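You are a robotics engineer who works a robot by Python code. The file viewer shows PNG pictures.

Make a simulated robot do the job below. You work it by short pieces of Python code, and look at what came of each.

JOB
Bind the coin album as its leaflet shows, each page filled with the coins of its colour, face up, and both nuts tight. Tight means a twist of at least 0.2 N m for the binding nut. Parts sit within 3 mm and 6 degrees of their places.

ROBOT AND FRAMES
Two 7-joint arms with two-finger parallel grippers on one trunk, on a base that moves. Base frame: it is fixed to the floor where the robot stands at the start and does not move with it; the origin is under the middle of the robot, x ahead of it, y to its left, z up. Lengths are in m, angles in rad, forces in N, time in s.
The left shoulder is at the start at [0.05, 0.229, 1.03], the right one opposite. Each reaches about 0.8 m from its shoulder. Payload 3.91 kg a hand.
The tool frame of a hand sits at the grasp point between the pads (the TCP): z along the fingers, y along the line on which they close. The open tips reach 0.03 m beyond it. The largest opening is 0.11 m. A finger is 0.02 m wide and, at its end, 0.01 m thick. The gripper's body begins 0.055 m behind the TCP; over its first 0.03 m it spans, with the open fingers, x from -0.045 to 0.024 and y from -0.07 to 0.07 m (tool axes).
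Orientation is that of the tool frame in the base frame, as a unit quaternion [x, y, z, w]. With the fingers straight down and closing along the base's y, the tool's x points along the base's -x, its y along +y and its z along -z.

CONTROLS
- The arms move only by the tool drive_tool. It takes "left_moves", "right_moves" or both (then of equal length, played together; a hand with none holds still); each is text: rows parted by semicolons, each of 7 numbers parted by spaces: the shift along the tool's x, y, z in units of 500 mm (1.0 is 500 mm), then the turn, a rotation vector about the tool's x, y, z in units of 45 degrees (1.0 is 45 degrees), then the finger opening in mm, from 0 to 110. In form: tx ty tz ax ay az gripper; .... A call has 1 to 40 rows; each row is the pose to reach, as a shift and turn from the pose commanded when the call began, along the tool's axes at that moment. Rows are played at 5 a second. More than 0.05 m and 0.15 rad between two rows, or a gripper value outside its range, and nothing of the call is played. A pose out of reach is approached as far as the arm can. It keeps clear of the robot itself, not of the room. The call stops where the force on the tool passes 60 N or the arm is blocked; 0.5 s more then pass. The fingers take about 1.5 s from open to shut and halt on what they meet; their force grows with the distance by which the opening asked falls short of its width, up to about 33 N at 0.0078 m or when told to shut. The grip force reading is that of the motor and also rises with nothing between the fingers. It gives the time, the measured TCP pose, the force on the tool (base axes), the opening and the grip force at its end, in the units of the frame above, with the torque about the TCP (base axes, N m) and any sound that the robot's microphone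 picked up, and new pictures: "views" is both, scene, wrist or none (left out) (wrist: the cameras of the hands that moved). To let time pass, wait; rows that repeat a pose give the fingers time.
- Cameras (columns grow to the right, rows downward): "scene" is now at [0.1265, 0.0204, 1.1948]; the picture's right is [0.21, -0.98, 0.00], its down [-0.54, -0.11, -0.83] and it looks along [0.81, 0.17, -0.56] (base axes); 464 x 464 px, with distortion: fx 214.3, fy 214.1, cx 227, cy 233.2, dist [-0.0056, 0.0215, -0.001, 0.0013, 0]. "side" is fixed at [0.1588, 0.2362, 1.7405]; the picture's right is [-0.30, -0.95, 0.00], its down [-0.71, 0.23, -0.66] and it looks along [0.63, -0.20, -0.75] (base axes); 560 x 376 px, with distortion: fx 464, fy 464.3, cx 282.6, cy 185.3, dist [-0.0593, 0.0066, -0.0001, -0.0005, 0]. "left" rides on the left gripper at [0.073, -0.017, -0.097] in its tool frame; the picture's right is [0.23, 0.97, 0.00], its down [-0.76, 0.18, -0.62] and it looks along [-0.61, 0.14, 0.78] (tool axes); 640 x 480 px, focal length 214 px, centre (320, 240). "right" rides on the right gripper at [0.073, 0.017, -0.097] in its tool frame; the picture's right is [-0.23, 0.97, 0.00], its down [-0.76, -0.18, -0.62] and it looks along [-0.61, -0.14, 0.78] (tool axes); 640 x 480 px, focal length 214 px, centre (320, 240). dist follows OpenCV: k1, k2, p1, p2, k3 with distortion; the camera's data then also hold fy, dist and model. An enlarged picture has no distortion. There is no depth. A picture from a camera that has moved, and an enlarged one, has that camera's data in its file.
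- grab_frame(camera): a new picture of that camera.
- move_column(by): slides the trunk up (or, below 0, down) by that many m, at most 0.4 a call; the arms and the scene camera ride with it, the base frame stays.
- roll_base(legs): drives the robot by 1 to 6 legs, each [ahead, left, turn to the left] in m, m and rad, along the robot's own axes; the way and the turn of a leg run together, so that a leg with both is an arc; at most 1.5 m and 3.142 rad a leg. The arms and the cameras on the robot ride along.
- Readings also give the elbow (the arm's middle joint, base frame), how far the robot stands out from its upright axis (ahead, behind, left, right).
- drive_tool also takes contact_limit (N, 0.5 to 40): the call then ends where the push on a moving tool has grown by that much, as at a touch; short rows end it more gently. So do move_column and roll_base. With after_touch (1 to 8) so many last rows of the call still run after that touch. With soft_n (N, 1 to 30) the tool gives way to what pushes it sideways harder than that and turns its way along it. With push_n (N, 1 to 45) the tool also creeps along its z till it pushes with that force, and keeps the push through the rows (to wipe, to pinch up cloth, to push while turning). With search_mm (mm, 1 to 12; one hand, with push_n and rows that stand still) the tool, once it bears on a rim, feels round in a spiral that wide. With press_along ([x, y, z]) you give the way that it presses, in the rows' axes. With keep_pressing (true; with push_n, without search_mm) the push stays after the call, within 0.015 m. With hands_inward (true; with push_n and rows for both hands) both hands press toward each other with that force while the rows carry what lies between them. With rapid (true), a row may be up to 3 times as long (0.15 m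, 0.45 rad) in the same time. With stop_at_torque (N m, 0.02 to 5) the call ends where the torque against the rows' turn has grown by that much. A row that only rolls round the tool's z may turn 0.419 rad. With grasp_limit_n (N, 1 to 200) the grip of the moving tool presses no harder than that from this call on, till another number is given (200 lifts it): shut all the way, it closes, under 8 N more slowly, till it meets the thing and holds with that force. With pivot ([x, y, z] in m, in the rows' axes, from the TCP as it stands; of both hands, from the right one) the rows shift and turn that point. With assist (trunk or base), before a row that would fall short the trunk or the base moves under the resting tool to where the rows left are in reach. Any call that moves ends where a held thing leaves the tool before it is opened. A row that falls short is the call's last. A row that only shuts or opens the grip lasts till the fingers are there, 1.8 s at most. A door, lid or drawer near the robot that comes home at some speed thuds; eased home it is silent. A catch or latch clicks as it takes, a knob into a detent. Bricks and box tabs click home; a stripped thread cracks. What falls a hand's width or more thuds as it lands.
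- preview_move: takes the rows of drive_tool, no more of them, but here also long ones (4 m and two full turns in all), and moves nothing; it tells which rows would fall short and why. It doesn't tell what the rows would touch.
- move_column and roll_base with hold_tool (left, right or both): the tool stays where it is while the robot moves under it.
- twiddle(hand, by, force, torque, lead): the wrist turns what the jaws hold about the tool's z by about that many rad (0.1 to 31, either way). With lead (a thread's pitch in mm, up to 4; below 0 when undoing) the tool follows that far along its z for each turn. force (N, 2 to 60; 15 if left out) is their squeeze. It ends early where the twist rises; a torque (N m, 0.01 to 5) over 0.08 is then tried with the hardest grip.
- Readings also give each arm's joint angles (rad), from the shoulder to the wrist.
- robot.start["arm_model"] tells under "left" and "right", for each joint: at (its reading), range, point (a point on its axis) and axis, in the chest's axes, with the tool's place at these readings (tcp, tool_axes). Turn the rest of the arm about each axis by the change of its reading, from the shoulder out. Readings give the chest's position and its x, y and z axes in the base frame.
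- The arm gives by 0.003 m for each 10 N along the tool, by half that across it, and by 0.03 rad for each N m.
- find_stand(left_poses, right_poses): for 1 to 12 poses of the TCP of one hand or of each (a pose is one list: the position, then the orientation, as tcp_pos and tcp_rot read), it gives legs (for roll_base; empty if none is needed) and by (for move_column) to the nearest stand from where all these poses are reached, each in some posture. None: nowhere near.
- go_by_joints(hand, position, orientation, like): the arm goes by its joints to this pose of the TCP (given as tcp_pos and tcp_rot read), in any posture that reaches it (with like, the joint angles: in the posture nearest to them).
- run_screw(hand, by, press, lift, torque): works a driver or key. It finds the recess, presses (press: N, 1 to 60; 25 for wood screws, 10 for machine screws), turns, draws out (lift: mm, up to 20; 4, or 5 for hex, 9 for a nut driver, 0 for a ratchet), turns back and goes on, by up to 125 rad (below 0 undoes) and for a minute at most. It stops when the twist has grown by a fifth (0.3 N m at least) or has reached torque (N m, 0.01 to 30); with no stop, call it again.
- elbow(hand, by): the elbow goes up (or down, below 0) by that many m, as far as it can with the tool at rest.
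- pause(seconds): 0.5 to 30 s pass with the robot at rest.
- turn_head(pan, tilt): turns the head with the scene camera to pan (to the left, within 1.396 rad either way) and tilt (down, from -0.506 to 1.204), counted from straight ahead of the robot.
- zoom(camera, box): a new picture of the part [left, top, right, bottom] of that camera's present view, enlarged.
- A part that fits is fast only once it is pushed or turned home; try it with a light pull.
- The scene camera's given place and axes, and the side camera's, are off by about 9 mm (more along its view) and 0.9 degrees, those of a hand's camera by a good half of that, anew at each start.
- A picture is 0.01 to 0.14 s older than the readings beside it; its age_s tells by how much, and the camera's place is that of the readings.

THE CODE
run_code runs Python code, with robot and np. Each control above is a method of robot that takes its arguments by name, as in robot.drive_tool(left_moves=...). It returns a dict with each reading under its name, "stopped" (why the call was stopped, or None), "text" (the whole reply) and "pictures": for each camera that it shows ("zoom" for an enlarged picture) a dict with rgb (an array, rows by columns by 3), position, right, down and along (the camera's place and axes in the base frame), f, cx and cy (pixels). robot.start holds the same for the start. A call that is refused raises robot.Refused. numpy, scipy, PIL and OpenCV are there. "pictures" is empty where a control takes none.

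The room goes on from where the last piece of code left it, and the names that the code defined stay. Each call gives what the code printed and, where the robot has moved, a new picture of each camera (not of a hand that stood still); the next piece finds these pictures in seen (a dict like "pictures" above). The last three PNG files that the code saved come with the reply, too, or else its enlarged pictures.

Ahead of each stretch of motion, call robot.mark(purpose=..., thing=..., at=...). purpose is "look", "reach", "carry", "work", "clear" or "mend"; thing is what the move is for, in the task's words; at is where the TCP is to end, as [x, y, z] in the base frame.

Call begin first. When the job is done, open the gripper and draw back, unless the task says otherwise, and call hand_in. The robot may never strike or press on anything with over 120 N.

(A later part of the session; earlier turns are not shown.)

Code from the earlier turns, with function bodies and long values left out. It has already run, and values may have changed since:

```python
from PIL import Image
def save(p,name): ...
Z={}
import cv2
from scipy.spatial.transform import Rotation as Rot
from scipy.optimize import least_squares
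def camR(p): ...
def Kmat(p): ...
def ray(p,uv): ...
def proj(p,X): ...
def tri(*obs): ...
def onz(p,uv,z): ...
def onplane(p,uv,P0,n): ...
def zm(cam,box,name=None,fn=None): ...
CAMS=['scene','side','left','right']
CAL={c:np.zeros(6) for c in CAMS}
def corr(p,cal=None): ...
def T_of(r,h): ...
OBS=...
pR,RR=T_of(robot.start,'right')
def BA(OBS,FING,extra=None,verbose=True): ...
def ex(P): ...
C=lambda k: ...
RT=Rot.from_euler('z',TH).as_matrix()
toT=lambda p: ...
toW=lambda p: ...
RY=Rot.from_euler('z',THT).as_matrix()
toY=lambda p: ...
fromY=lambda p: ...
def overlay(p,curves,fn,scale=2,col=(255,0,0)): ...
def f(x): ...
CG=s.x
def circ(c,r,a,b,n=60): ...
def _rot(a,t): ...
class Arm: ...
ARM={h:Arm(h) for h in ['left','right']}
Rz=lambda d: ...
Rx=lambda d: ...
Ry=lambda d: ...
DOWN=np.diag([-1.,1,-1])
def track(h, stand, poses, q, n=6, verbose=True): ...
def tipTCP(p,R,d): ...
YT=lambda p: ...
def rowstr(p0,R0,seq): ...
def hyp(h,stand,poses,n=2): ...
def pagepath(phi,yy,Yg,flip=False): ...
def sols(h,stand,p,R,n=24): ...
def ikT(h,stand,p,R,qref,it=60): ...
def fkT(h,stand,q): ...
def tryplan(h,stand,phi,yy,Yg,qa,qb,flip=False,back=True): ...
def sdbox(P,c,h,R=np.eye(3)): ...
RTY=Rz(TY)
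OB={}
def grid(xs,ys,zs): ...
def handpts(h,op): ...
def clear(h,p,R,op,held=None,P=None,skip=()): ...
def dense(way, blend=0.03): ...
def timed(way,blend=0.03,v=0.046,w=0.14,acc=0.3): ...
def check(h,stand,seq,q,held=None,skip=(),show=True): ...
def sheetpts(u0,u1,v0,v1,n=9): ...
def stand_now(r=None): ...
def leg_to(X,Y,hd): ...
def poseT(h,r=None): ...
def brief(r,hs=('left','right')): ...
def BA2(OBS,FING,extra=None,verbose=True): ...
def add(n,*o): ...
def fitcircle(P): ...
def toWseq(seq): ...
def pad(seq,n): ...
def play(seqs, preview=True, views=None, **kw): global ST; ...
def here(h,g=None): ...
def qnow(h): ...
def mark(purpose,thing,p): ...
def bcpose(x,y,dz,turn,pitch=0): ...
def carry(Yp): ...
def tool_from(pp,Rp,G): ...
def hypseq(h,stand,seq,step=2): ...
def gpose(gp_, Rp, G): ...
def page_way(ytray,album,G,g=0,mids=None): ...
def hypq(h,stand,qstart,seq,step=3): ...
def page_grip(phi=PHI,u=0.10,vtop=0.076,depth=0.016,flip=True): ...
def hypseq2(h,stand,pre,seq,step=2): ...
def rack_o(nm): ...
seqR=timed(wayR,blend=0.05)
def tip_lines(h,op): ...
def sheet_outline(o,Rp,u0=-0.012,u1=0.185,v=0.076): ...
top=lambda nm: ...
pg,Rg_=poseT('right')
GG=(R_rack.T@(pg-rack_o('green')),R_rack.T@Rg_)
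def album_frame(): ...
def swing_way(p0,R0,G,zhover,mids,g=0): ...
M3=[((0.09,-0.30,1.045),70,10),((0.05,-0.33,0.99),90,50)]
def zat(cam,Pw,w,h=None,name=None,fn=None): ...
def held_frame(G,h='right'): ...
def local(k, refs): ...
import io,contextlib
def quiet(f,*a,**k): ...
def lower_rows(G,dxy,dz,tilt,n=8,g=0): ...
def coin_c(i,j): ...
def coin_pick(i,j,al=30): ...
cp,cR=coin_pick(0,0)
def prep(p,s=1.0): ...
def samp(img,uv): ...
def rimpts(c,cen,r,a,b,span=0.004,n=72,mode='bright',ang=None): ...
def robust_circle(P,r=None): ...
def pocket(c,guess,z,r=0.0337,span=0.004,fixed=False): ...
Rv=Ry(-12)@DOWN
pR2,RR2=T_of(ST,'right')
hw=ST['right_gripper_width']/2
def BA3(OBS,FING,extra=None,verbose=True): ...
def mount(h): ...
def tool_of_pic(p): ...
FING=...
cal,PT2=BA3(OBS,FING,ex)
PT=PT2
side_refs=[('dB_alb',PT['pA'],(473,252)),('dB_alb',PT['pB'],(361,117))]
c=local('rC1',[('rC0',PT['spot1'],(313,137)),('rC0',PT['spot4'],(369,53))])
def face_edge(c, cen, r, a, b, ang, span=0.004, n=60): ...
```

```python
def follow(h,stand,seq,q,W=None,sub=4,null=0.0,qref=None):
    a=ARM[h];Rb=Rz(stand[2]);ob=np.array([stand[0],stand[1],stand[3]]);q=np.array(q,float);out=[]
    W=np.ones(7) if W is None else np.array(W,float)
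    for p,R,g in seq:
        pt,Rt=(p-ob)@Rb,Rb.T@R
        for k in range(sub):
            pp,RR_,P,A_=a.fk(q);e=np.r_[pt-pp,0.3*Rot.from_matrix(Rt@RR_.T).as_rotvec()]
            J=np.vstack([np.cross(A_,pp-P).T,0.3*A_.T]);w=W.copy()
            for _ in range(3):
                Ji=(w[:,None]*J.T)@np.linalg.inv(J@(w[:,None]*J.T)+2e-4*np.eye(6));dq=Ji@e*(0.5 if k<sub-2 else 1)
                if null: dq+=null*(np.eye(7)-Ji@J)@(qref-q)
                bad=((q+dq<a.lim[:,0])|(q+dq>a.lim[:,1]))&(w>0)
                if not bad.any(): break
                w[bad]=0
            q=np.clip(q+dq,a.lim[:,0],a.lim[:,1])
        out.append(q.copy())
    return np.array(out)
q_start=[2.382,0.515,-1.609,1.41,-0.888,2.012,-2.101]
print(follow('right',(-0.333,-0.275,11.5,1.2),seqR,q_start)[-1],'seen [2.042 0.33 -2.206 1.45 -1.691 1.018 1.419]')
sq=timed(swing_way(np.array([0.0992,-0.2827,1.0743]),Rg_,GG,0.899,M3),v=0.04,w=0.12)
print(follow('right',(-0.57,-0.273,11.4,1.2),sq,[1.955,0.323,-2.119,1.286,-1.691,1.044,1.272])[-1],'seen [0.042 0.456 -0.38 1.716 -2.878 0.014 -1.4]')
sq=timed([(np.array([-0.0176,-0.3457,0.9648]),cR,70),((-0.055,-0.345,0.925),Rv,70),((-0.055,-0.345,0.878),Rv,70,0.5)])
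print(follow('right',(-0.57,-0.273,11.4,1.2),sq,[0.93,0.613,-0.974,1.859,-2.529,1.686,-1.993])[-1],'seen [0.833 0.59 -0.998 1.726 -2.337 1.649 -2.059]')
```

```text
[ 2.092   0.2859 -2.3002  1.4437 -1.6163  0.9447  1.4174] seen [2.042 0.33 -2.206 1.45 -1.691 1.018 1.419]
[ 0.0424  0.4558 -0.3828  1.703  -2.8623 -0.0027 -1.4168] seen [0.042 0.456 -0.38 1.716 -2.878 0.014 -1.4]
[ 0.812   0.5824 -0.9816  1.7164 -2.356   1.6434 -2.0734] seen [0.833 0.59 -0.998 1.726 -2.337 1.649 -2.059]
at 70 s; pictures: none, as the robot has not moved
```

```python
CG[0]=0.0985;CG[1]=-0.2885;CG[4]=0.0665
def coin_c(i,j): return YT([CG[0]+i*CG[4],CG[1]-j*CG[5],0.898])
for i in range(4):
    for j in range(3): OB['c%d%d'%(i,j)]=(coin_c(i,j),(0.002,0.0316,0.0316),RTY)
OB.pop('green',None)
CON=np.array([-0.0035,0,0.0245])
def check(h,stand,seq,q,held=None,skip=(),show=True,parts=None):
    Rb=Rz(stand[2]);ob=np.array([stand[0],stand[1],stand[3]]);best={};we=0;mm=(9,0,0);a=ARM[h]
    qs=follow(h,stand,seq,q)
    for i,((p,R,g),q) in enumerate(zip(seq,qs)):
        pp,RR_,P,_=a.fk(q);P=P@Rb.T+ob;we=max(we,np.linalg.norm(Rb@pp+ob-p)+0.3*Rot.from_matrix(R@(Rb@RR_).T).magnitude())
        m=np.minimum(q-a.lim[:,0],a.lim[:,1]-q);mm=min(mm,(m.min(),int(m.argmin())+1,i))
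        for n,(d,k) in clear(h,p,R,g,held,P,skip).items():
            if n not in best or d<best[n][0]: best[n]=(d,k,i)
    if show: print(len(seq),'rows; err %.1f; marg %.2f j%d@%d;'%(we*1000,*mm),'; '.join('%s %.0f %s@%d'%(n,d*1000,k,i) for n,(d,k,i) in best.items()),'| elb',np.round(P[3],2))
    check.best=best;check.err=we
    return q
def swivel(h,stand,q,dz):
    a=ARM[h];p,R,P,_=a.fk(q);z0=P[3][2];q=np.array(q,float)
    for k in range(200):
        pp,RR_,P,A_=a.fk(q);J=np.vstack([np.cross(A_,pp-P).T,0.3*A_.T]);n=np.linalg.svd(J)[2][-1]
        de=(a.fk(q+1e-3*n)[2][3][2]-P[3][2])/1e-3
        if abs(z0+dz-P[3][2])<0.002 or abs(de)<0.01: break
        q=q+n*np.sign(de)*np.sign(z0+dz-P[3][2])*0.02
        q=q+np.linalg.pinv(J)@np.r_[p-pp,0.3*Rot.from_matrix(R@RR_.T).as_rotvec()]
    return q
def coin_place(xy,zc,al=30,psi=70,de=16):
    R=Rz(psi-180)@Ry(90-de)@Ry(-al)@DOWN;return np.array([xy[0],xy[1],zc])-R@CON,R
POCK=[(0.107,-0.374),(0.106,-0.2965),(0.0315,-0.374),(0.0305,-0.2965)]
def coin_carry(i,j,al,xy,zh,psi=70,g=0):
    cp,cR=coin_pick(i,j,al);pp,pR_=coin_place(xy,zh,al,psi)
    rv=Rot.from_matrix(pR_@cR.T).as_rotvec();Ri=lambda s:Rot.from_rotvec(rv*s).as_matrix()@cR
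    c=coin_c(i,j);c1=c+[0,0,0.028];c2=c+[-0.02,0,0.078 if i else 0.045]
    W=[(cp,cR,g),(c1-cR@CON,cR,g,0.5),(c2-cR@CON,cR,g)]
    if i>0:
        c3=np.array([0.25,c[1]+(xy[1]-c[1])*0.5,0.98]);s=0.12*i;W.append((c3-Ri(s)@CON,Ri(s),g))
    c4=np.array([xy[0]+0.01,xy[1],zh+0.025]);W+=[(c4-Ri(0.92)@CON,Ri(0.92),g),(pp,pR_,g,0.6)]
    return W
def coin_return(p,R,i,j,al,g=70):
    cp,cR=coin_pick(i,j,al);pre=cp-cR[:,2]*0.05
    rv=Rot.from_matrix(cR@R.T).as_rotvec();Ri=lambda s:Rot.from_rotvec(rv*s).as_matrix()@R
    tip=p+R@CON;ct=pre+cR@CON
    W=[(p,R,g),(tip+[0,0,0.04]-Ri(0.05)@CON,Ri(0.05),g)]
    if i>0: s=0.95-0.12*i;W.append((np.array([0.23,(tip[1]+ct[1]*2)/3,0.975])-Ri(s)@CON,Ri(s),g));W.append((pre-cR[:,2]*0.025,cR,g))
    W.append((pre,cR,g));return W
coinpts=lambda al:np.array([CON+(Ry(-al)@DOWN).T@[0,0.0316*np.cos(t),0.0316*np.sin(t)] for t in np.linspace(0,6.28,16)])
GREEN=[(0,0,30),(1,1,30),(2,2,30),(3,1,38)]
def simcoins(stand,q,lst,gone=(),psi=70,p=None):
    gone=list(gone)
    for k,(i,j,al) in enumerate(lst):
        cp,cR=coin_pick(i,j,al);nm='c%d%d'%(i,j);gone.append(nm)
        W=coin_return(*p,i,j,al) if p else [(cp-cR[:,2]*0.05,cR,70)]
        print(nm,'reach ',end='');q=check('right',stand,timed(W+[(cp,cR,70)],blend=0.02),q,skip=gone)
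        W=coin_carry(i,j,al,POCK[k],0.895,psi,g=63);pp,pR_=coin_place(POCK[k],0.8745,al,psi)
        print(nm,'carry ',end='');q=check('right',stand,timed(W+[(pp,pR_,63)],blend=0.02)[2:],q,held=coinpts(al),skip=gone+['album','table']);p=(pp,pR_)
    return q
for dz in (0,0.25):
    print('dz',dz);q=swivel('right',stand_now(),qnow('right'),dz);print(np.round(q,2));simcoins(stand_now(),q,GREEN)
```

```text
dz 0
[ 0.94  0.62 -0.99  1.86 -2.52  1.68 -1.98]
c00 reach 4 rows; err 0.0; marg 0.29 j5@3; fing 3 c01@3; body 37 pink@1; cam 76 album@3; wrist 70 pink@3; arm 45 leaflet@3 | elb [ 0.01 -0.6   1.04]
c00 carry 19 rows; err 0.0; marg 0.30 j6@4; fing 19 tray@18; body 39 tray@18; cam 130 pink@6; wrist 57 leaflet@18; held 28 tray@18; arm 45 strut@4 | elb [-0.19 -0.65  0.94]
c11 reach 21 rows; err 0.0; marg 0.26 j6@12; fing 3 c12@20; body 24 c02@20; cam 63 c01@20; wrist 60 leaflet@0; arm 20 leaflet@20 | elb [-0.   -0.63  1.05]
c11 carry 20 rows; err 0.0; marg 0.21 j6@6; fing 22 tray@19; body 41 tray@19; cam 109 c01@0; wrist 109 tray@19; held 26 c01@2; arm 31 leaflet@0 | elb [-0.18 -0.58  0.91]
c22 reach 21 rows; err 0.0; marg 0.23 j6@10; fing 3 c21@20; body 24 c12@20; cam 13 c02@20; wrist 62 c12@20; arm -17 leaflet@18 | elb [ 0.   -0.62  1.06]
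c22 carry 20 rows; err 0.0; marg 0.12 j4@16; fing 28 c21@0; body 83 leaflet@6; cam 76 c02@0; wrist 75 leaflet@0; held 20 c12@2; arm -13 leaflet@0 | elb [-0.27 -0.64  0.93]
c31 reach 21 rows; err 0.0; marg 0.11 j4@1; fing 3 c30@20; body 14 c20@20; cam 7 c10@20; wrist 54 c21@20; arm 24 leaflet@16 | elb [ 0.05 -0.54  1.08]
c31 carry 20 rows; err 0.0; marg 0.10 j6@11; fing 26 c32@0; body 77 c21@0; cam 62 c10@0; wrist 114 c12@0; held 21 c21@2; arm 32 leaflet@1 | elb [-0.22 -0.57  0.9 ]
dz 0.25
[ 2.01  0.51 -2.37  1.86 -1.96  0.93 -1.4 ]
c00 reach 4 rows; err 0.0; marg 0.17 j3@3; fing 3 c01@3; body 37 pink@1; cam 76 album@3; wrist 70 pink@3; arm 92 pink@3 | elb [ 0.06 -0.56  1.27]
c00 carry 19 rows; err 0.1; marg 0.20 j3@0; fing 19 tray@18; body 39 tray@18; cam 130 pink@6; wrist 57 leaflet@18; held 28 tray@18; arm 49 leaflet@18 | elb [-0.05 -0.74  1.2 ]
c11 reach 21 rows; err 0.0; marg 0.20 j3@18; fing 3 c12@20; body 24 c02@20; cam 63 c01@20; wrist 60 leaflet@0; arm 52 leaflet@20 | elb [ 0.05 -0.61  1.25]
c11 carry 20 rows; err 0.0; marg 0.22 j3@0; fing 22 tray@19; body 41 tray@19; cam 109 c01@0; wrist 109 tray@19; held 26 c01@2; arm 71 leaflet@19 | elb [-0.01 -0.7   1.17]
c22 reach 21 rows; err 0.0; marg 0.26 j3@16; fing 3 c21@20; body 24 c12@20; cam 13 c02@20; wrist 62 c12@20; arm -5 leaflet@20 | elb [ 0.04 -0.62  1.22]
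c22 carry 20 rows; err 0.1; marg 0.12 j4@16; fing 28 c21@0; body 83 leaflet@6; cam 76 c02@0; wrist 75 leaflet@0; held 20 c12@2; arm 19 leaflet@0 | elb [-0.09 -0.76  1.18]
c31 reach 21 rows; err 0.0; marg 0.11 j4@1; fing 3 c30@20; body 14 c20@20; cam 7 c10@20; wrist 54 c21@20; arm 54 leaflet@18 | elb [ 0.07 -0.53  1.19]
c31 carry 20 rows; err 0.0; marg 0.15 j4@16; fing 26 c32@0; body 77 c21@0; cam 62 c10@0; wrist 114 c12@0; held 21 c21@2; arm 64 leaflet@0 | elb [ 0.   -0.69  1.17]
at 70 s; pictures: none, as the robot has not moved
```

```python
def clear(h,p,R,op,held=None,P=None,skip=()):
    f,b,c=handpts(h,op);parts={'fing':(f@R.T+p,0),'body':(b@R.T+p,0),'cam':(c@R.T+p,0),'wrist':(np.array([p-R[:,2]*d for d in(.15,.19)]),.055)}
    if held is not None: parts['held']=(held@R.T+p,0)
    if P is not None:
        s_=np.linspace(0,1,11);parts['arm']=(np.array([P[a]+(P[b_]-P[a])*s for a,b_ in((1,3),(3,5)) for s in s_]),np.r_[np.full(11,.053),[.053,.05,.045,.04,.037,.037,.037,.037,.04,.045,.055]])
    out={}
    for n,(Q,r_) in parts.items():
        out[n]=min(((sdbox(Q,np.array(c_),np.array(hh),Rb)-r_).min(),k) for k,(c_,hh,Rb) in OB.items() if k not in skip)
    return out
ORANGE=[(0,2,30),(1,0,30),(2,1,28),(3,0,38)];PINK=[(0,1,30),(1,2,30),(2,0,30),(3,2,38)]
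s0=stand_now()
def summ(stand,q,lst,gone):
    buf=io.StringIO()
    with contextlib.redirect_stdout(buf): q=simcoins(stand,q,lst,gone)
    for l in buf.getvalue().split('\n'):
        if l: a=l.split(';');print('   ',a[0][:9],a[1],a[2],a[-1])
    return q
for st,dz in [((s0[0],s0[1],s0[2],1.26),0.3),((s0[0],s0[1]+0.07,s0[2],1.2),0.2),((s0[0],s0[1]+0.07,s0[2],1.24),0.2)]:
    print(st,dz);p,R=poseT('right');q=ikT('right',st,p,R,qnow('right'))[0];q=swivel('right',st,q,dz);print(np.round(q,2),fkT('right',st,q)[2][3])
    summ(st,q,GREEN,[]);summ(st,q,PINK,['c%d%d'%c[:2] for c in GREEN+ORANGE])
ql=swivel('left',s0,qnow('left'),-0.22);print(np.round(ql,2),fkT('left',s0,ql)[2][3])
```

```text
(np.float64(-0.33106406739467703), np.float64(-0.27260159607575846), np.float64(11.613401133840455), 1.26) 0.3
[ 2.07  0.13 -2.8   1.8  -2.03  0.52 -0.99] [ 0.0442 -0.464   1.3923]
    c00 reach  err 0.0  marg 0.00 j3@3  arm 95 pink@3 | elb [ 0.07 -0.52  1.31]
    c00 carry  err 0.2  marg 0.02 j3@0  arm 60 leaflet@18 | elb [-0.04 -0.72  1.22]
    c11 reach  err 0.1  marg 0.00 j3@17  arm 64 leaflet@0 | elb [ 0.06 -0.57  1.3 ]
    c11 carry  err 0.0  marg 0.00 j3@0  arm 99 leaflet@19 | elb [-0.01 -0.68  1.18]
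    c22 reach  err 0.1  marg 0.03 j3@16  arm 36 leaflet@20 | elb [ 0.06 -0.59  1.26]
    c22 carry  err 0.1  marg 0.05 j3@10  arm 61 leaflet@0 | elb [-0.08 -0.75  1.21]
    c31 reach  err 0.1  marg 0.02 j3@16  arm 89 c10@20 | elb [ 0.07 -0.5   1.2 ]
    c31 carry  err 0.0  marg 0.05 j3@3  arm 110 leaflet@0 | elb [ 0.   -0.68  1.2 ]
    c01 reach  err 0.1  marg 0.01 j3@0  arm 104 leaflet@3 | elb [ 0.05 -0.6   1.3 ]
    c01 carry  err 0.2  marg 0.02 j3@0  arm 60 leaflet@18 | elb [-0.04 -0.72  1.22]
    c12 reach  err 0.1  marg 0.02 j3@17  arm 33 leaflet@20 | elb [ 0.04 -0.63  1.29]
    c12 carry  err 0.0  marg 0.02 j3@0  arm 50 leaflet@0 | elb [-0.01 -0.69  1.18]
    c20 reach  err 0.0  marg 0.19 j3@16  arm 70 pink@20 | elb [ 0.07 -0.49  1.24]
    c20 carry  err 0.1  marg 0.16 j5@19  arm 104 leaflet@19 | elb [-0.08 -0.75  1.2 ]
    c32 reach  err 0.1  marg 0.10 j3@16  arm 38 leaflet@19 | elb [ 0.06 -0.56  1.2 ]
    c32 carry  err 0.0  marg 0.10 j3@3  arm 57 leaflet@0 | elb [-0.   -0.68  1.19]
(np.float64(-0.33106406739467703), np.float64(-0.20260159607575845), np.float64(11.613401133840455), 1.2) 0.2
[ 1.93  0.81 -2.26  1.95 -2.07  1.01 -1.58] [ 0.0169 -0.5842  1.2675]
    c00 reach  err 0.0  marg 0.29 j3@3  arm 95 pink@3 | elb [ 0.03 -0.57  1.24]
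    c00 carry  err 0.0  marg 0.31 j3@0  arm 60 leaflet@18 | elb [-0.11 -0.7   1.19]
    c11 reach  err 0.0  marg 0.35 j3@0  arm 63 leaflet@0 | elb [ 0.02 -0.6   1.22]
    c11 carry  err 0.0  marg 0.37 j4@16  arm 98 leaflet@0 | elb [-0.06 -0.67  1.18]
    c22 reach  err 0.0  marg 0.36 j4@1  arm 28 leaflet@19 | elb [ 0.02 -0.6   1.2 ]
    c22 carry  err 0.0  marg 0.17 j4@16  arm 42 leaflet@0 | elb [-0.17 -0.72  1.19]
    c31 reach  err 0.0  marg 0.16 j4@1  arm 83 leaflet@18 | elb [ 0.06 -0.51  1.17]
    c31 carry  err 0.0  marg 0.11 j4@16  arm 90 leaflet@0 | elb [-0.07 -0.68  1.18]
    c01 reach  err 0.0  marg 0.21 j3@1  arm 101 leaflet@3 | elb [-0.01 -0.62  1.24]
    c01 carry  err 0.0  marg 0.22 j3@0  arm 60 leaflet@18 | elb [-0.11 -0.7   1.19]
    c12 reach  err 0.0  marg 0.26 j3@0  arm 34 leaflet@20 | elb [-0.02 -0.63  1.22]
    c12 carry  err 0.0  marg 0.30 j3@0  arm 46 leaflet@0 | elb [-0.05 -0.67  1.19]
    c20 reach  err 0.0  marg 0.36 j4@1  arm 70 pink@20 | elb [ 0.06 -0.5   1.21]
    c20 carry  err 0.0  marg 0.13 j3@19  arm 104 leaflet@19 | elb [-0.17 -0.72  1.18]
    c32 reach  err 0.0  marg 0.16 j3@0  arm 35 leaflet@18 | elb [ 0.05 -0.55  1.17]
    c32 carry  err 0.0  marg 0.11 j4@16  arm 44 leaflet@0 | elb [-0.07 -0.68  1.18]
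(np.float64(-0.33106406739467703), np.float64(-0.20260159607575845), np.float64(11.613401133840455), 1.24) 0.2
[ 1.87  0.77 -2.32  1.91 -2.17  0.94 -1.49] [ 0.0277 -0.5716  1.2948]
    c00 reach  err 0.0  marg 0.23 j3@2  arm 95 pink@3 | elb [ 0.04 -0.55  1.27]
    c00 carry  err 0.1  marg 0.25 j3@0  arm 60 leaflet@18 | elb [-0.09 -0.69  1.22]
    c11 reach  err 0.0  marg 0.30 j3@17  arm 63 leaflet@0 | elb [ 0.03 -0.58  1.25]
    c11 carry  err 0.1  marg 0.31 j3@0  arm 106 leaflet@0 | elb [-0.05 -0.66  1.2 ]
    c22 reach  err 0.0  marg 0.41 j3@16  arm 35 leaflet@19 | elb [ 0.03 -0.58  1.22]
    c22 carry  err 0.0  marg 0.20 j3@19  arm 51 leaflet@0 | elb [-0.14 -0.71  1.22]
    c31 reach  err 0.1  marg 0.22 j3@0  arm 89 c10@20 | elb [ 0.06 -0.49  1.19]
    c31 carry  err 0.0  marg 0.18 j4@16  arm 102 leaflet@0 | elb [-0.06 -0.67  1.2 ]
    c01 reach  err 0.0  marg 0.14 j3@0  arm 106 leaflet@3 | elb [ 0.01 -0.61  1.27]
    c01 carry  err 0.1  marg 0.15 j3@0  arm 60 leaflet@18 | elb [-0.09 -0.69  1.22]
    c12 reach  err 0.0  marg 0.21 j3@17  arm 38 leaflet@20 | elb [-0.   -0.62  1.25]
    c12 carry  err 0.1  marg 0.22 j3@0  arm 49 leaflet@0 | elb [-0.04 -0.66  1.2 ]
    c20 reach  err 0.0  marg 0.30 j3@16  arm 70 pink@20 | elb [ 0.07 -0.49  1.23]
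    c20 carry  err 0.0  marg 0.09 j3@19  arm 104 leaflet@19 | elb [-0.13 -0.71  1.23]
    c32 reach  err 0.1  marg 0.11 j3@0  arm 44 leaflet@18 | elb [ 0.05 -0.53  1.19]
    c32 carry  err 0.0  marg 0.18 j4@16  arm 55 leaflet@0 | elb [-0.06 -0.67  1.2 ]
[ 0.41  0.71  0.01  2.24 -1.66  1.76  2.77] [-0.2584  0.1823  0.9909]
at 70 s; pictures: none, as the robot has not moved
```

```python
mark('reach','green coin',coin_pick(0,0)[0])
ST=robot.move_column(by=0.05,hold_tool='right');brief(ST,['right'])
ST=robot.elbow(hand='right',by=0.22);brief(ST,['right'])
def tool_est(h,pic=None):
    pic=pic or dict(robot.grab_frame(camera=h)['pictures'][h],cam=h)
    p1,R1=poseT(h);p2,R2=tool_of_pic(pic);p2=toT(p2);R2=RT.T@R2
    return (p1+p2)/2,Rot.from_matrix(np.array([R1,R2])).mean().as_matrix()
def in_tool(pic):
    # the picture's camera, given in the tool frame
    t,Rm=mount(pic['cam']);d=CAL[pic['cam']];q=dict(pic);q['position']=t+Rm@d[:3];q['right'],q['down'],q['along']=(Rm@Rot.from_rotvec(d[3:]).as_matrix()).T;return q
def placed(ct,p,R):
    q=dict(ct);q['position']=R@ct['position']+p
    for a in('right','down','along'): q[a]=R@ct[a]
    return q
RF=0.0307
def fit_coin(c,cen,a,b,ang,prior=0.002,r=None,free_r=False,n=70):
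    # c and cen in one frame; a,b span the coin's plane
    r=r or RF;cen0=np.array(cen);nrm=np.cross(a,b);x=np.r_[cen0,r]
    for span in (0.005,0.002,0.0012):
        uv=face_edge(c,x[:3],x[3],a,b,ang,span=span,n=n);o=np.array(c['position']);V=np.array([ray(c,u)[1] for u in uv])
        def f(x):
            P=o+V*(((x[:3]-o)@nrm)/(V@nrm))[:,None]
            return np.r_[(np.linalg.norm(P-x[:3],axis=1)-x[3])/0.0002,(x[:3]-cen0)/prior/1.5,(x[3]-r)/(0.001 if free_r else 0.00003)]
        x=least_squares(f,x,loss='cauchy',x_scale=0.001).x
    e=f(x)[:len(uv)];return x[:3],x[3],np.mean(np.abs(e)<1.5),uv
def see_coin(i,j,fn='a.png'):
    p,R=tool_est('right');cen=coin_c(i,j)-RTY[:,0]*0.0012
    f=placed(in_tool(dict(robot.grab_frame(camera='right')['pictures']['right'],cam='right')),p,R);u,v=proj(f,cen)[0]
    pic=zm('right',[u-60,v-45,u+60,v+45],'coinpic');c=placed(in_tool(pic),p,R)
    x,r_,q,uv=fit_coin(c,cen,RTY[:,1],RTY[:,2],(-10,190))
    overlay(c,[circ(x,r_,RTY[:,1],RTY[:,2])],fn,scale=1)
    print('coin',i,j,'offset mm',np.round((x-cen)*1000,1),'fit',round(q,2))
    return p,R,x+RTY[:,0]*0.0012,q
p,R,cc_,q=see_coin(0,0)
```

```text
t 71.0 stopped: None stand [-0.33  -0.272 11.613  1.246]
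right T [ 0.2205 -0.3433  0.9649] z [ 0.4955 -0.0203 -0.8684] w 0.0698 gf 0.1 F [-0.4 -0.6  0.3] M [ 0.02  0.   -0.01] q [0.867, 0.621, -1.042, 1.817, -2.588, 1.571, -1.958] elb [ 0.   -0.61  1.08]
t 73.2 stopped: None stand [-0.331 -0.273 11.613  1.247]
right T [ 0.2209 -0.3419  0.9667] z [ 0.4975 -0.0192 -0.8673] w 0.0698 gf 0.1 F [ 0.2 -0.1  0.1] M [ 0.03  0.02 -0.02] q [1.826, 0.536, -2.295, 1.815, -2.115, 0.965, -1.36] elb [ 0.06 -0.58  1.3 ]
coin 0 0 offset mm [ 2.1 -0.8  0.4] fit 0.69
at 73 s; pictures: scene, left, side, a.png
```

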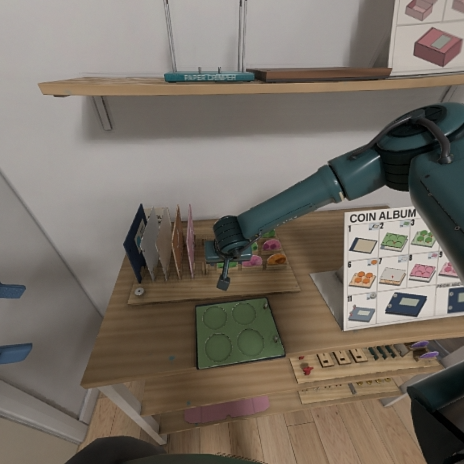

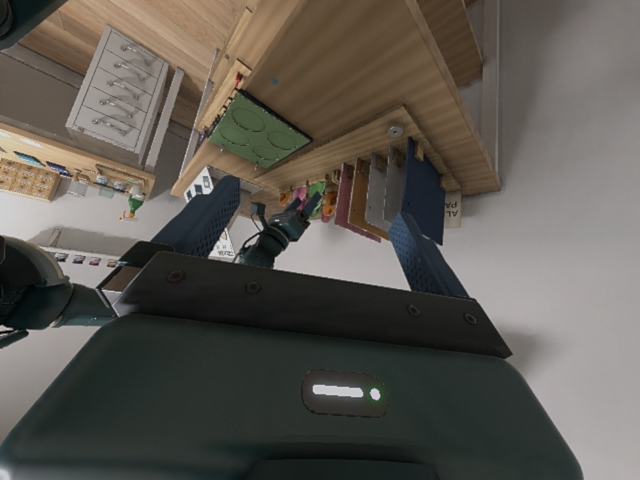

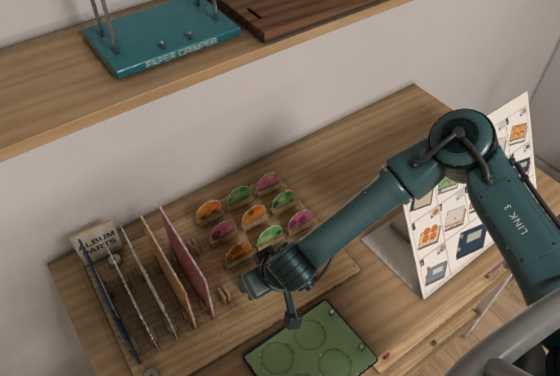

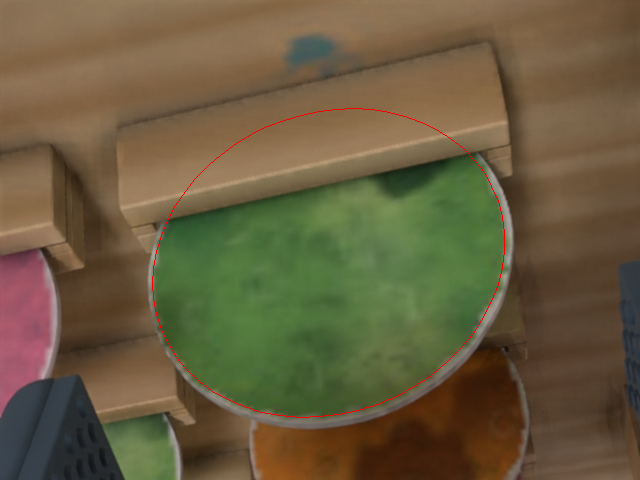

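```python
def play(seqs,preview=True,views=None,start=None,**kw):
    global ST
    n=max(len(s) for s in seqs.values());seqs={h:pad(s,n) for h,s in seqs.items()}
    nch=int(np.ceil(n/40));cuts=np.linspace(0,n,nch+1).round().astype(int)
    st={h:(start[h] if start and h in start else poseT(h)) for h in seqs}
    for a,b in zip(cuts[:-1],cuts[1:]):
        args={h+'_moves':rowstr(st[h][0],st[h][1],s[a:b]) for h,s in seqs.items()}
        if preview:
            t=robot.preview_move(**args)['text']
            if 'every row is in reach' not in t or 'fall short' in t: print('PREVIEW:',t);return None
        if views: args['views']=views
        ST=robot.drive_tool(**args,**kw);st={h:s[b-1][:2] for h,s in seqs.items()}
        if ST['stopped']: break
    return ST
al=30;cR=coin_pick(0,0,al)[1];cp=cc_-cR@CON
seq=timed([(p,R,70),(cp-cR[:,2]*0.03,cR,70,0.5),(cp,cR,70,0.3)],blend=0.008)+[(cp,cR,0)]
r=play({'right':seq},start={'right':(p,R)},grasp_limit_n=12);brief(ST,['right']);print(cp)
pic=zm('right',[240,130,410,260],'coin_in','a.png');ct=in_tool(pic)
x,r_,q,uv=fit_coin(ct,CON+cR.T@(-RTY[:,0]*0.0012),cR.T@RTY[:,1],cR.T@RTY[:,2],(20,160),free_r=False);print(x,r_,q)
```

```text
t 75.9 stopped: None stand [-0.331 -0.273 11.613  1.246]
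right T [ 0.2529 -0.348   0.9176] z [ 0.4965 -0.0246 -0.8677] w 0.0625 gf 10.0 F [-0.1 -0.4  0.4] M [-0.01  0.    0.01] q [1.635, 0.543, -2.199, 1.623, -2.18, 0.932, -1.464] elb [ 0.06 -0.57  1.25]
>> right joints allow a turn about the tool's z of: [5.236, -1.745]
[ 0.2523 -0.3493  0.9179]
[-0.0019 -0.0005  0.0235] 0.030698916194858684 0.4
at 76 s; pictures: scene, right, side, a.png
```

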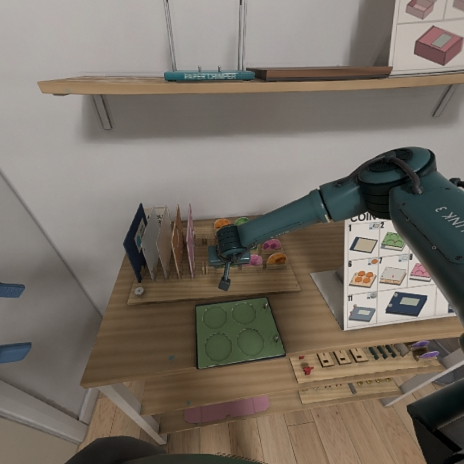

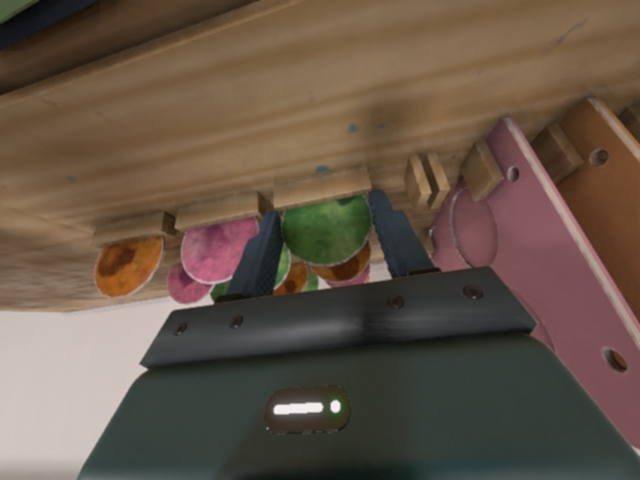

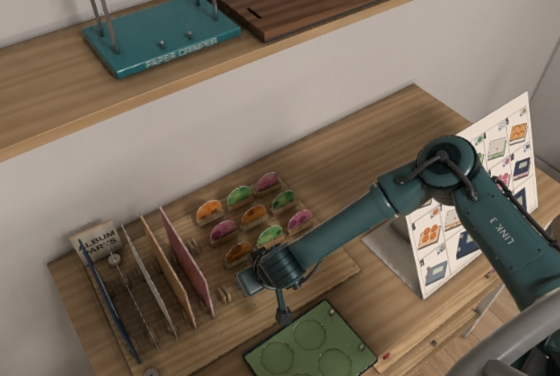

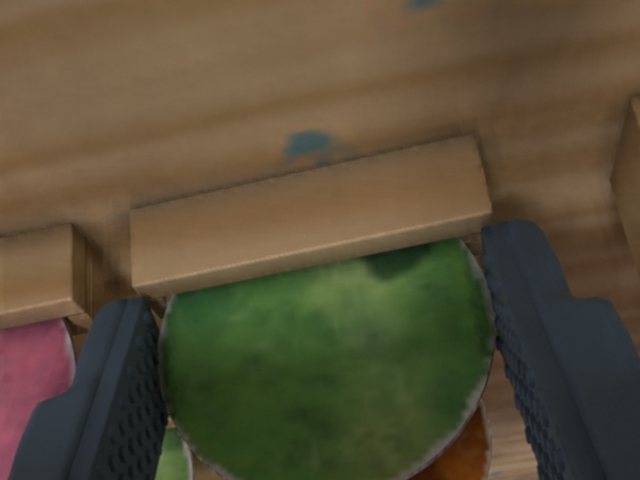

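```python
def rim_dark_bright(c,cen,r,span=0.003,n=90):
    t=np.linspace(0,2*np.pi,n,endpoint=False);rr=r+np.linspace(-span,span,49)
    D=np.outer(np.cos(t),[1,0,0])+np.outer(np.sin(t),[0,1,0]);P=cen+rr[None,:,None]*D[:,None,:]
    uv=proj(c,P.reshape(-1,3)).reshape(n,49,2);I=samp(prep(c,0.8),uv);return t,rr,uv,I
def toTcam(c):
    q=dict(c);q['position']=toT(c['position'])
    for a in('right','down','along'): q[a]=RT.T@c[a]
    return q
d=zm('side',[262,295,382,376],'dC1','a.png');cs=toTcam(quiet(local,'dC1',side_refs))
t,rr,uv,I=rim_dark_bright(cs,np.array([0.107,-0.374,0.866]),0.0328,span=0.004,n=180)
Image.fromarray(np.clip(I.transpose(1,0,2),0,255).astype(np.uint8)).resize((900,294),Image.BICUBIC).save('b.png')
W=coin_carry(0,0,30,POCK[0],0.893)
W[0]=(cp,cR,0);W[1]=(cp+[0,0,0.028],cR,0,0.5)
seq=timed(W,blend=0.015)
check('right',stand_now(),[(p_,R_,63) for p_,R_,g in seq[2:]],qnow('right'),held=coinpts(30),skip=['c00','album','table'])
mark('carry','green coin',W[-1][0])
r=play({'right':seq},start={'right':(cp,cR)});brief(ST,['right'])
zm('right',[160,60,480,300],'rC2','c.png')
```

```text
19 rows; err 0.0; marg 0.39 j3@0; fing 18 c01@0; body 44 pink@0; cam 130 pink@6; wrist 65 leaflet@18; held 28 c01@0; arm 65 leaflet@18 | elb [-0.06 -0.74  1.2 ]
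t 80.6 stopped: None stand [-0.331 -0.273 11.613  1.249]
right T [ 0.1008 -0.3874  0.9112] z [ 0.2407  0.6505 -0.7203] w 0.0625 gf 9.5 F [-0.6 -0.1 -0.1] M [0.   0.04 0.01] q [1.234, 1.213, -1.904, 2.039, -1.883, 0.3, -0.164] elb [-0.06 -0.74  1.2 ]
>> right joints allow a turn about the tool's z of: [3.316, -3.84]
at 81 s; pictures: scene, right, side, a.png, b.png, c.png
```

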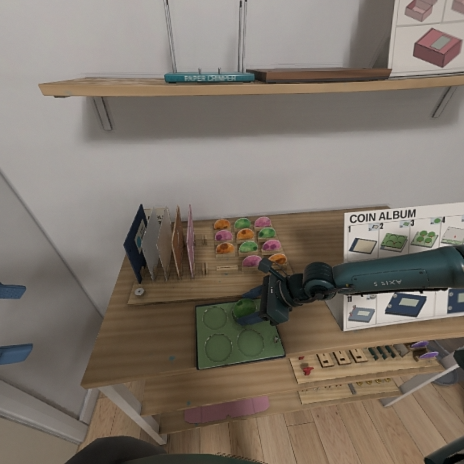

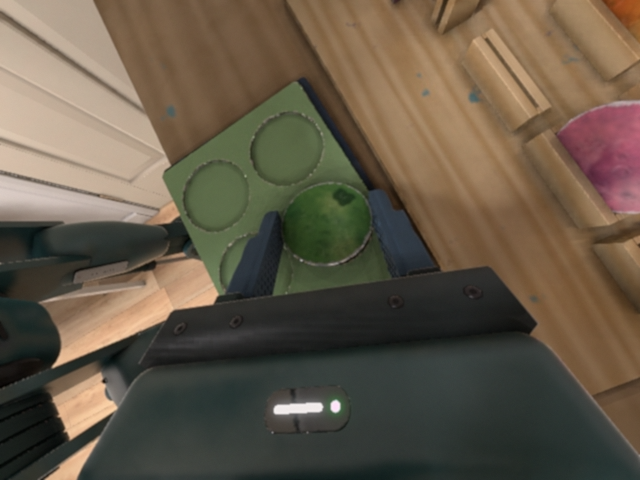

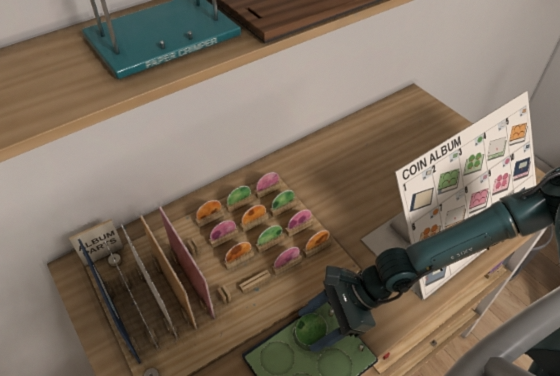

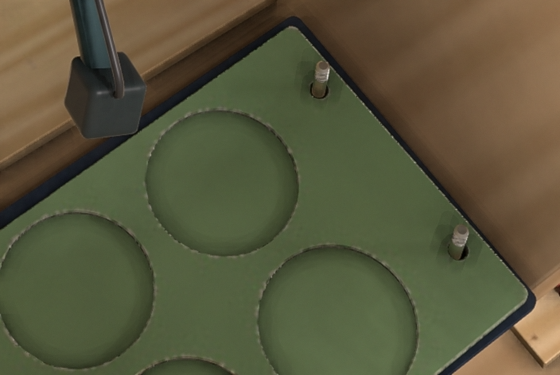

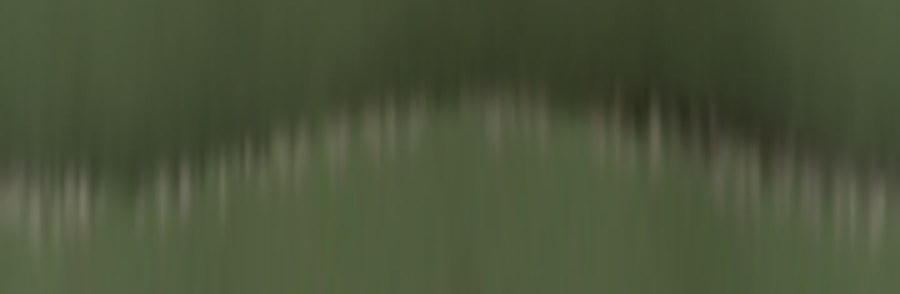

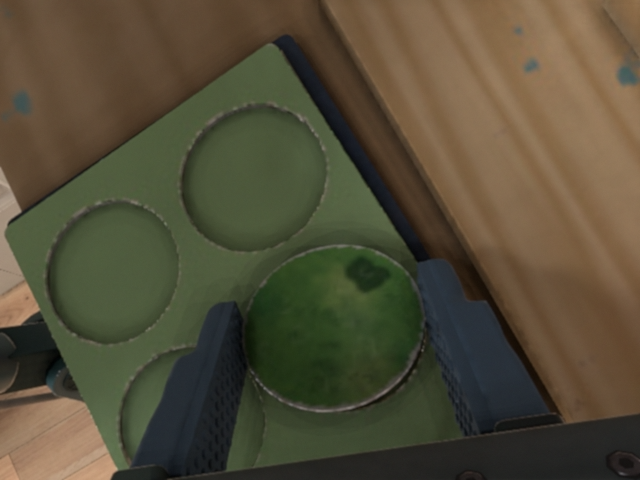

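```python
zm('right',[230,100,340,195],'rC3','a.png')
zm('right',[270,170,390,280],'rC4','b.png')
zm('side',[270,295,365,360],'dC2','c.png')
```

```text
at 81 s; pictures: a.png, b.png, c.png
```

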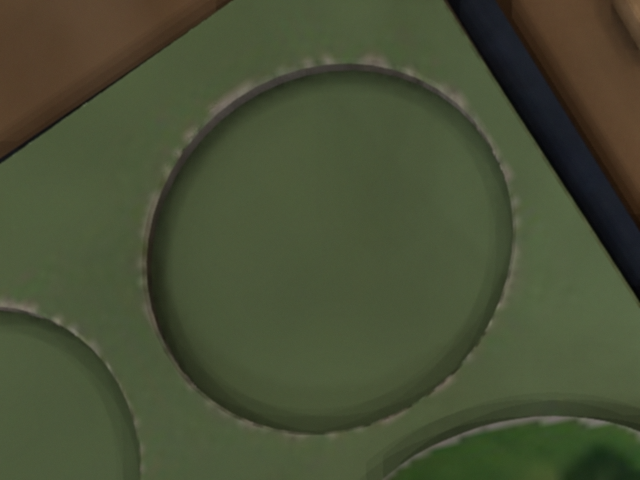

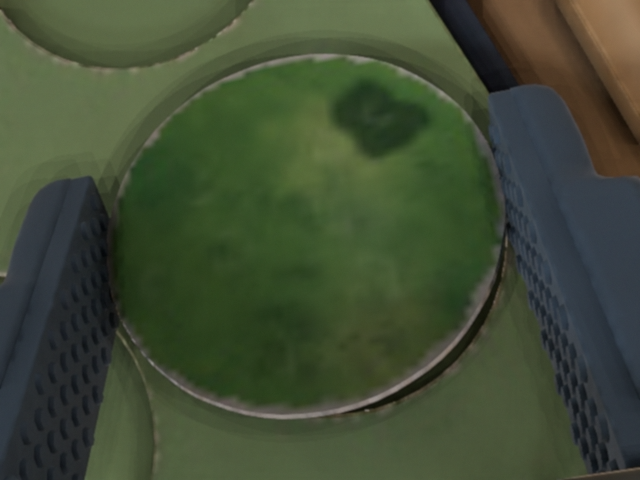

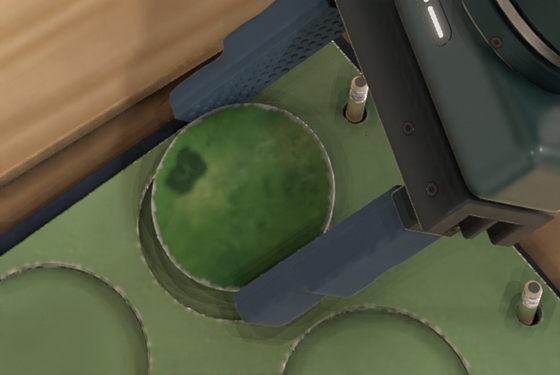

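```python
def rim_edge(c,cen,r,span,n=120,mask=None):
    t=np.linspace(0,2*np.pi,n,endpoint=False);m=41;rr=r+np.linspace(-span,span,m)
    D=np.outer(np.cos(t),[1,0,0])+np.outer(np.sin(t),[0,1,0]);P=cen+rr[None,:,None]*D[:,None,:]
    uv=proj(c,P.reshape(-1,3)).reshape(n,m,2);L=np.log(samp(prep(c,0.9),uv).sum(2)+20);H,W_=c['rgb'].shape[:2]
    ok=(uv[...,0].min(1)>1)&(uv[...,0].max(1)<W_-2)&(uv[...,1].min(1)>1)&(uv[...,1].max(1)<H-2)
    if mask is not None: ok&=~mask(P[:,m//2])
    S=np.gradient(L,axis=1);k=S[:,1:-1].argmax(1)+1;ok&=(k>1)&(k<m-2)
    return uv[np.arange(n),k][ok]
def rays(c,uv):
    uv=np.asarray(uv,float);V=np.c_[(uv[:,0]-c['cx'])/c['f'],(uv[:,1]-c['cy'])/c['f'],np.ones(len(uv))]@camR(c).T;return V
def hitz(c,V,z,dp=0): 
    o=c['position']+dp;return o+V*((z-o[2])/V[:,2])[:,None]
def fit_pocket(c,xy,z,r=0.0326,free=True,mask=None,spans=(0.004,0.0015)):
    xy=np.array(xy[:2],float)
    for sp in spans:
        uv=rim_edge(c,np.r_[xy,z],r,sp,mask=mask);P=hitz(c,rays(c,uv),z)[:,:2]
        f=lambda x:np.r_[(np.linalg.norm(P-x[:2],axis=1)-x[2])/0.0002,(x[2]-r)/(0.002 if free else 1e-5)]
        x=least_squares(f,np.r_[xy,r],loss='cauchy',x_scale=0.001).x;xy=x[:2]
    return np.r_[x,np.sum(np.abs(f(x)[:-1])<2)/120]
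zp=0.8663
for k,g in enumerate(POCK[:3]): print('side',k,fit_pocket(cs,g,zp))
p,R=tool_est('right');ch=placed(in_tool(Z['rC2']),p,R)
for k in (1,3): print('hand',k,fit_pocket(ch,POCK[k],zp,spans=(0.006,0.003,0.0015)))
print('hand zoom',fit_pocket(placed(in_tool(Z['rC3']),p,R),POCK[1],zp,spans=(0.006,0.003,0.0015)))
pic=zm('scene',[188,288,298,378],'sC2','a.png');cc=toTcam(corr(pic))
for k in (1,2,3): print('scene',k,fit_pocket(cc,POCK[k],zp,spans=(0.006,0.003,0.0015)))
print('holes',[toT(onz(C('dC1'),uv,zp)) for uv in [(459,254),(319,90)]])
```

```text
side 0 [ 0.108  -0.3735  0.0326  0.8917]
side 1 [ 0.1068 -0.2956  0.0325  0.8417]
side 2 [ 0.0322 -0.3747  0.0327  0.6   ]
hand 1 [ 0.1062 -0.2954  0.0323  0.9167]
hand 3 [ 0.0309 -0.2967  0.0322  0.8083]
hand zoom [ 0.1064 -0.2955  0.0323  0.8833]
scene 1 [ 0.1068 -0.2956  0.0325  0.8333]
scene 2 [ 0.0321 -0.375   0.0327  0.8   ]
scene 3 [ 0.0308 -0.297   0.0327  0.7917]
holes [array([ 0.0252, -0.4353,  0.8663]), array([ 0.1165, -0.4346,  0.8663])]
at 81 s; pictures: a.png
```

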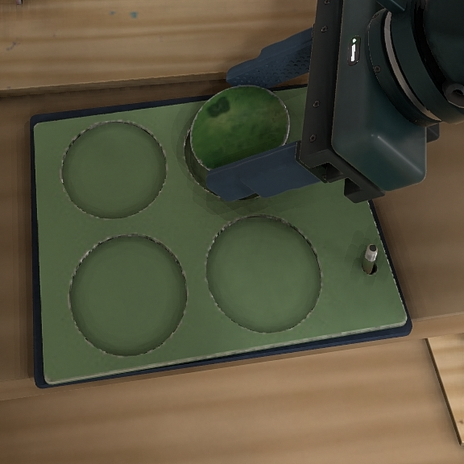

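```python
RP=0.0326
def layout(x,y,yaw): return np.array([[0.038,-0.039],[0.038,0.039],[-0.038,-0.039],[-0.038,0.039]])@Rz(yaw)[:2,:2].T+[x,y]
PG=np.array([0.0694,-0.3352,0.95]);POCK=layout(*PG);print(POCK)
def occl(c,p,R,coin=None,op=63):
    # mask of table points hidden by fingers, body or the held coin
    o=op/2000;polys=[grid([-.012,.012],[s*(o-.001),s*(o+.017)],[.032,-.055])@R.T+p for s in(-1,1)]
    if c['cam']!='right': polys.append(grid([-.03,.03],[-.075,.075],[-.05,-.12])@R.T+p);polys.append(grid([-.05,.1],[-.05,.05],[-.09,-.25])@R.T+p)
    else: polys.append(grid([-.02,.026],[-.075,.075],[-.053,-.07])@R.T+p)
    if coin is not None: polys.append(coin)
    hulls=[cv2.convexHull(proj(c,Q).astype(np.float32)) for Q in polys]
    def mask(P): return np.array([any(cv2.pointPolygonTest(h_,(float(u),float(v)),True)>-3 for h_ in hulls) for u,v in proj(c,P)])
    return mask
def fit_cam_to_page(c,pk,z,mask,prior=0.002):
    dp=np.zeros(3)
    for sp in (0.005,0.0025,0.0012):
        c2=dict(c);c2['position']=c['position']+dp
        V=[rays(c,rim_edge(c2,np.r_[xy,z],RP,sp,mask=mask)) for xy in pk]
        f=lambda d:np.r_[np.concatenate([(np.linalg.norm(hitz(c,v,z,d)[:,:2]-xy,axis=1)-RP)/0.0002 for v,xy in zip(V,pk)]),d/prior]
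        dp=least_squares(f,dp,loss='cauchy',x_scale=0.001).x
    return dp,int(np.sum(np.abs(f(dp)[:-3])<2))
def coin_axes(R,al,dt=0):
    Rc=R@(Ry(-al)@DOWN).T@Ry(dt);return -Rc[:,0],Rc[:,1],Rc[:,2]   # normal, along the closing line, former up
def fit_coin5(cams,cen,R,al,masks,prior=0.003,r=None):
    r=r or RF;x=np.r_[cen,0.];n=72;t=np.linspace(0,2*np.pi,n,endpoint=False)
    for span in (0.004,0.002,0.0012):
        nrm,a,b=coin_axes(R,al,x[3]);V=[]
        for c,m in zip(cams,masks):
            uv=face_edge(c,x[:3],r,a,b,(0,360-360/n),span=span,n=n);ok=~m(x[:3]+(r-0.0005)*(np.outer(np.cos(t),a)+np.outer(np.sin(t),b))) if m else np.ones(n,bool)
            V.append(rays(c,uv[ok]))
        def f(x):
            nrm=coin_axes(R,al,x[3])[0];e=[]
            for c,v in zip(cams,V):
                o=c['position'];P=o+v*(((x[:3]-o)@nrm)/(v@nrm))[:,None];e.append((np.linalg.norm(P-x[:3],axis=1)-r)/0.00025)
            return np.r_[np.concatenate(e),(x[:3]-cen)/prior,x[3]/3]
        x=least_squares(f,x,loss='cauchy',x_scale=[.001,.001,.001,1]).x
    e=f(x)[:-4];return x,np.mean(np.abs(e)<1.5)
nrm,a_,b_=coin_axes(R,30);cen=p+R@CON+nrm*0.0012
coinC=circ(cen,0.0335,a_,b_)
dp,n_=fit_cam_to_page(ch,POCK,zp,occl(ch,p,R,coinC));print('tool offset',dp*1000,n_)
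c4=placed(in_tool(Z['rC4']),p+dp,R);x,q=fit_coin5([c4],cen+dp,R,30,[None]);print('hand',x,q,'in tool',R.T@(x[:3]-p-dp))
overlay(c4,[circ(x[:3],RF,*coin_axes(R,30,x[3])[1:])]+[circ(np.r_[xy,zp],RP,np.eye(3)[0],np.eye(3)[1]) for xy in POCK],'a.png',scale=1)
cs2=toTcam(quiet(local,'dC2',side_refs))
x2,q2=fit_coin5([cs2,cc],cen,R,30,[occl(cs2,p,R),occl(cc,p,R)]);print('fixed',x2,q2)
x3,q3=fit_coin5([cs2,cc,c4],cen,R,30,[occl(cs2,p,R),occl(cc,p,R),None]);print('all',x3,q3)
overlay(cs2,[circ(x2[:3],RF,*coin_axes(R,30,x2[3])[1:])],'b.png',scale=1)
```

```text
[[ 0.108  -0.3736]
 [ 0.1067 -0.2956]
 [ 0.0321 -0.3748]
 [ 0.0308 -0.2968]]
tool offset [ 0.5926 -1.2162  1.6786] 236
hand [ 0.1059 -0.3747  0.8952 -1.3469] 0.6944444444444444 in tool [-0.0022 -0.0004  0.0228]
fixed [ 0.1068 -0.3745  0.893  -1.9486] 0.7763157894736842
all [ 0.1058 -0.3744  0.894  -0.3999] 0.6554054054054054
at 81 s; pictures: a.png, b.png
```

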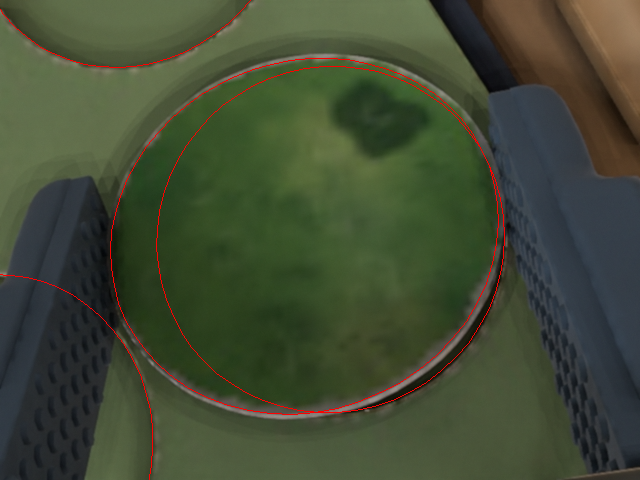

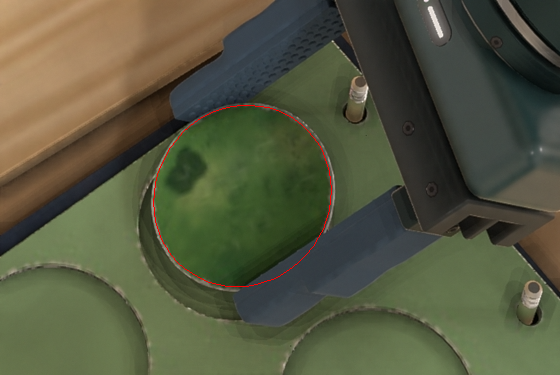

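```python
for r_ in (0.0307,0.0310,0.0313):
    x,q=fit_coin5([c4],cen+dp,R,30,[None],r=r_);x2,q2=fit_coin5([cs2,cc],cen,R,30,[occl(cs2,p,R),occl(cc,p,R)],r=r_);x3,q3=fit_coin5([cs2,cc,c4],cen,R,30,[occl(cs2,p,R),occl(cc,p,R),None],r=r_)
    print(r_,'hand',x,round(q,2),'fixed',x2,round(q2,2),'all',x3,round(q3,2),'tool',R.T@(x3[:3]-p-dp))
```

```text
0.0307 hand [ 0.1059 -0.3747  0.8952 -1.3469] 0.69 fixed [ 0.1068 -0.3745  0.893  -1.9486] 0.78 all [ 0.1058 -0.3744  0.894  -0.3999] 0.66 tool [-0.0028 -0.0005  0.0238]
0.031 hand [ 0.1058 -0.3744  0.8938 -1.4094] 0.72 fixed [ 0.107  -0.3747  0.8924 -2.904 ] 0.57 all [ 0.1059 -0.3744  0.8939 -1.392 ] 0.63 tool [-0.0028 -0.0004  0.0239]
0.0313 hand [ 0.1058 -0.3741  0.8924 -1.3894] 0.72 fixed [ 0.1064 -0.3756  0.8913  3.0543] 0.53 all [ 0.1061 -0.3745  0.8943 -3.2222] 0.59 tool [-0.0026 -0.0002  0.0236]
at 81 s; pictures: none, as the robot has not moved
```

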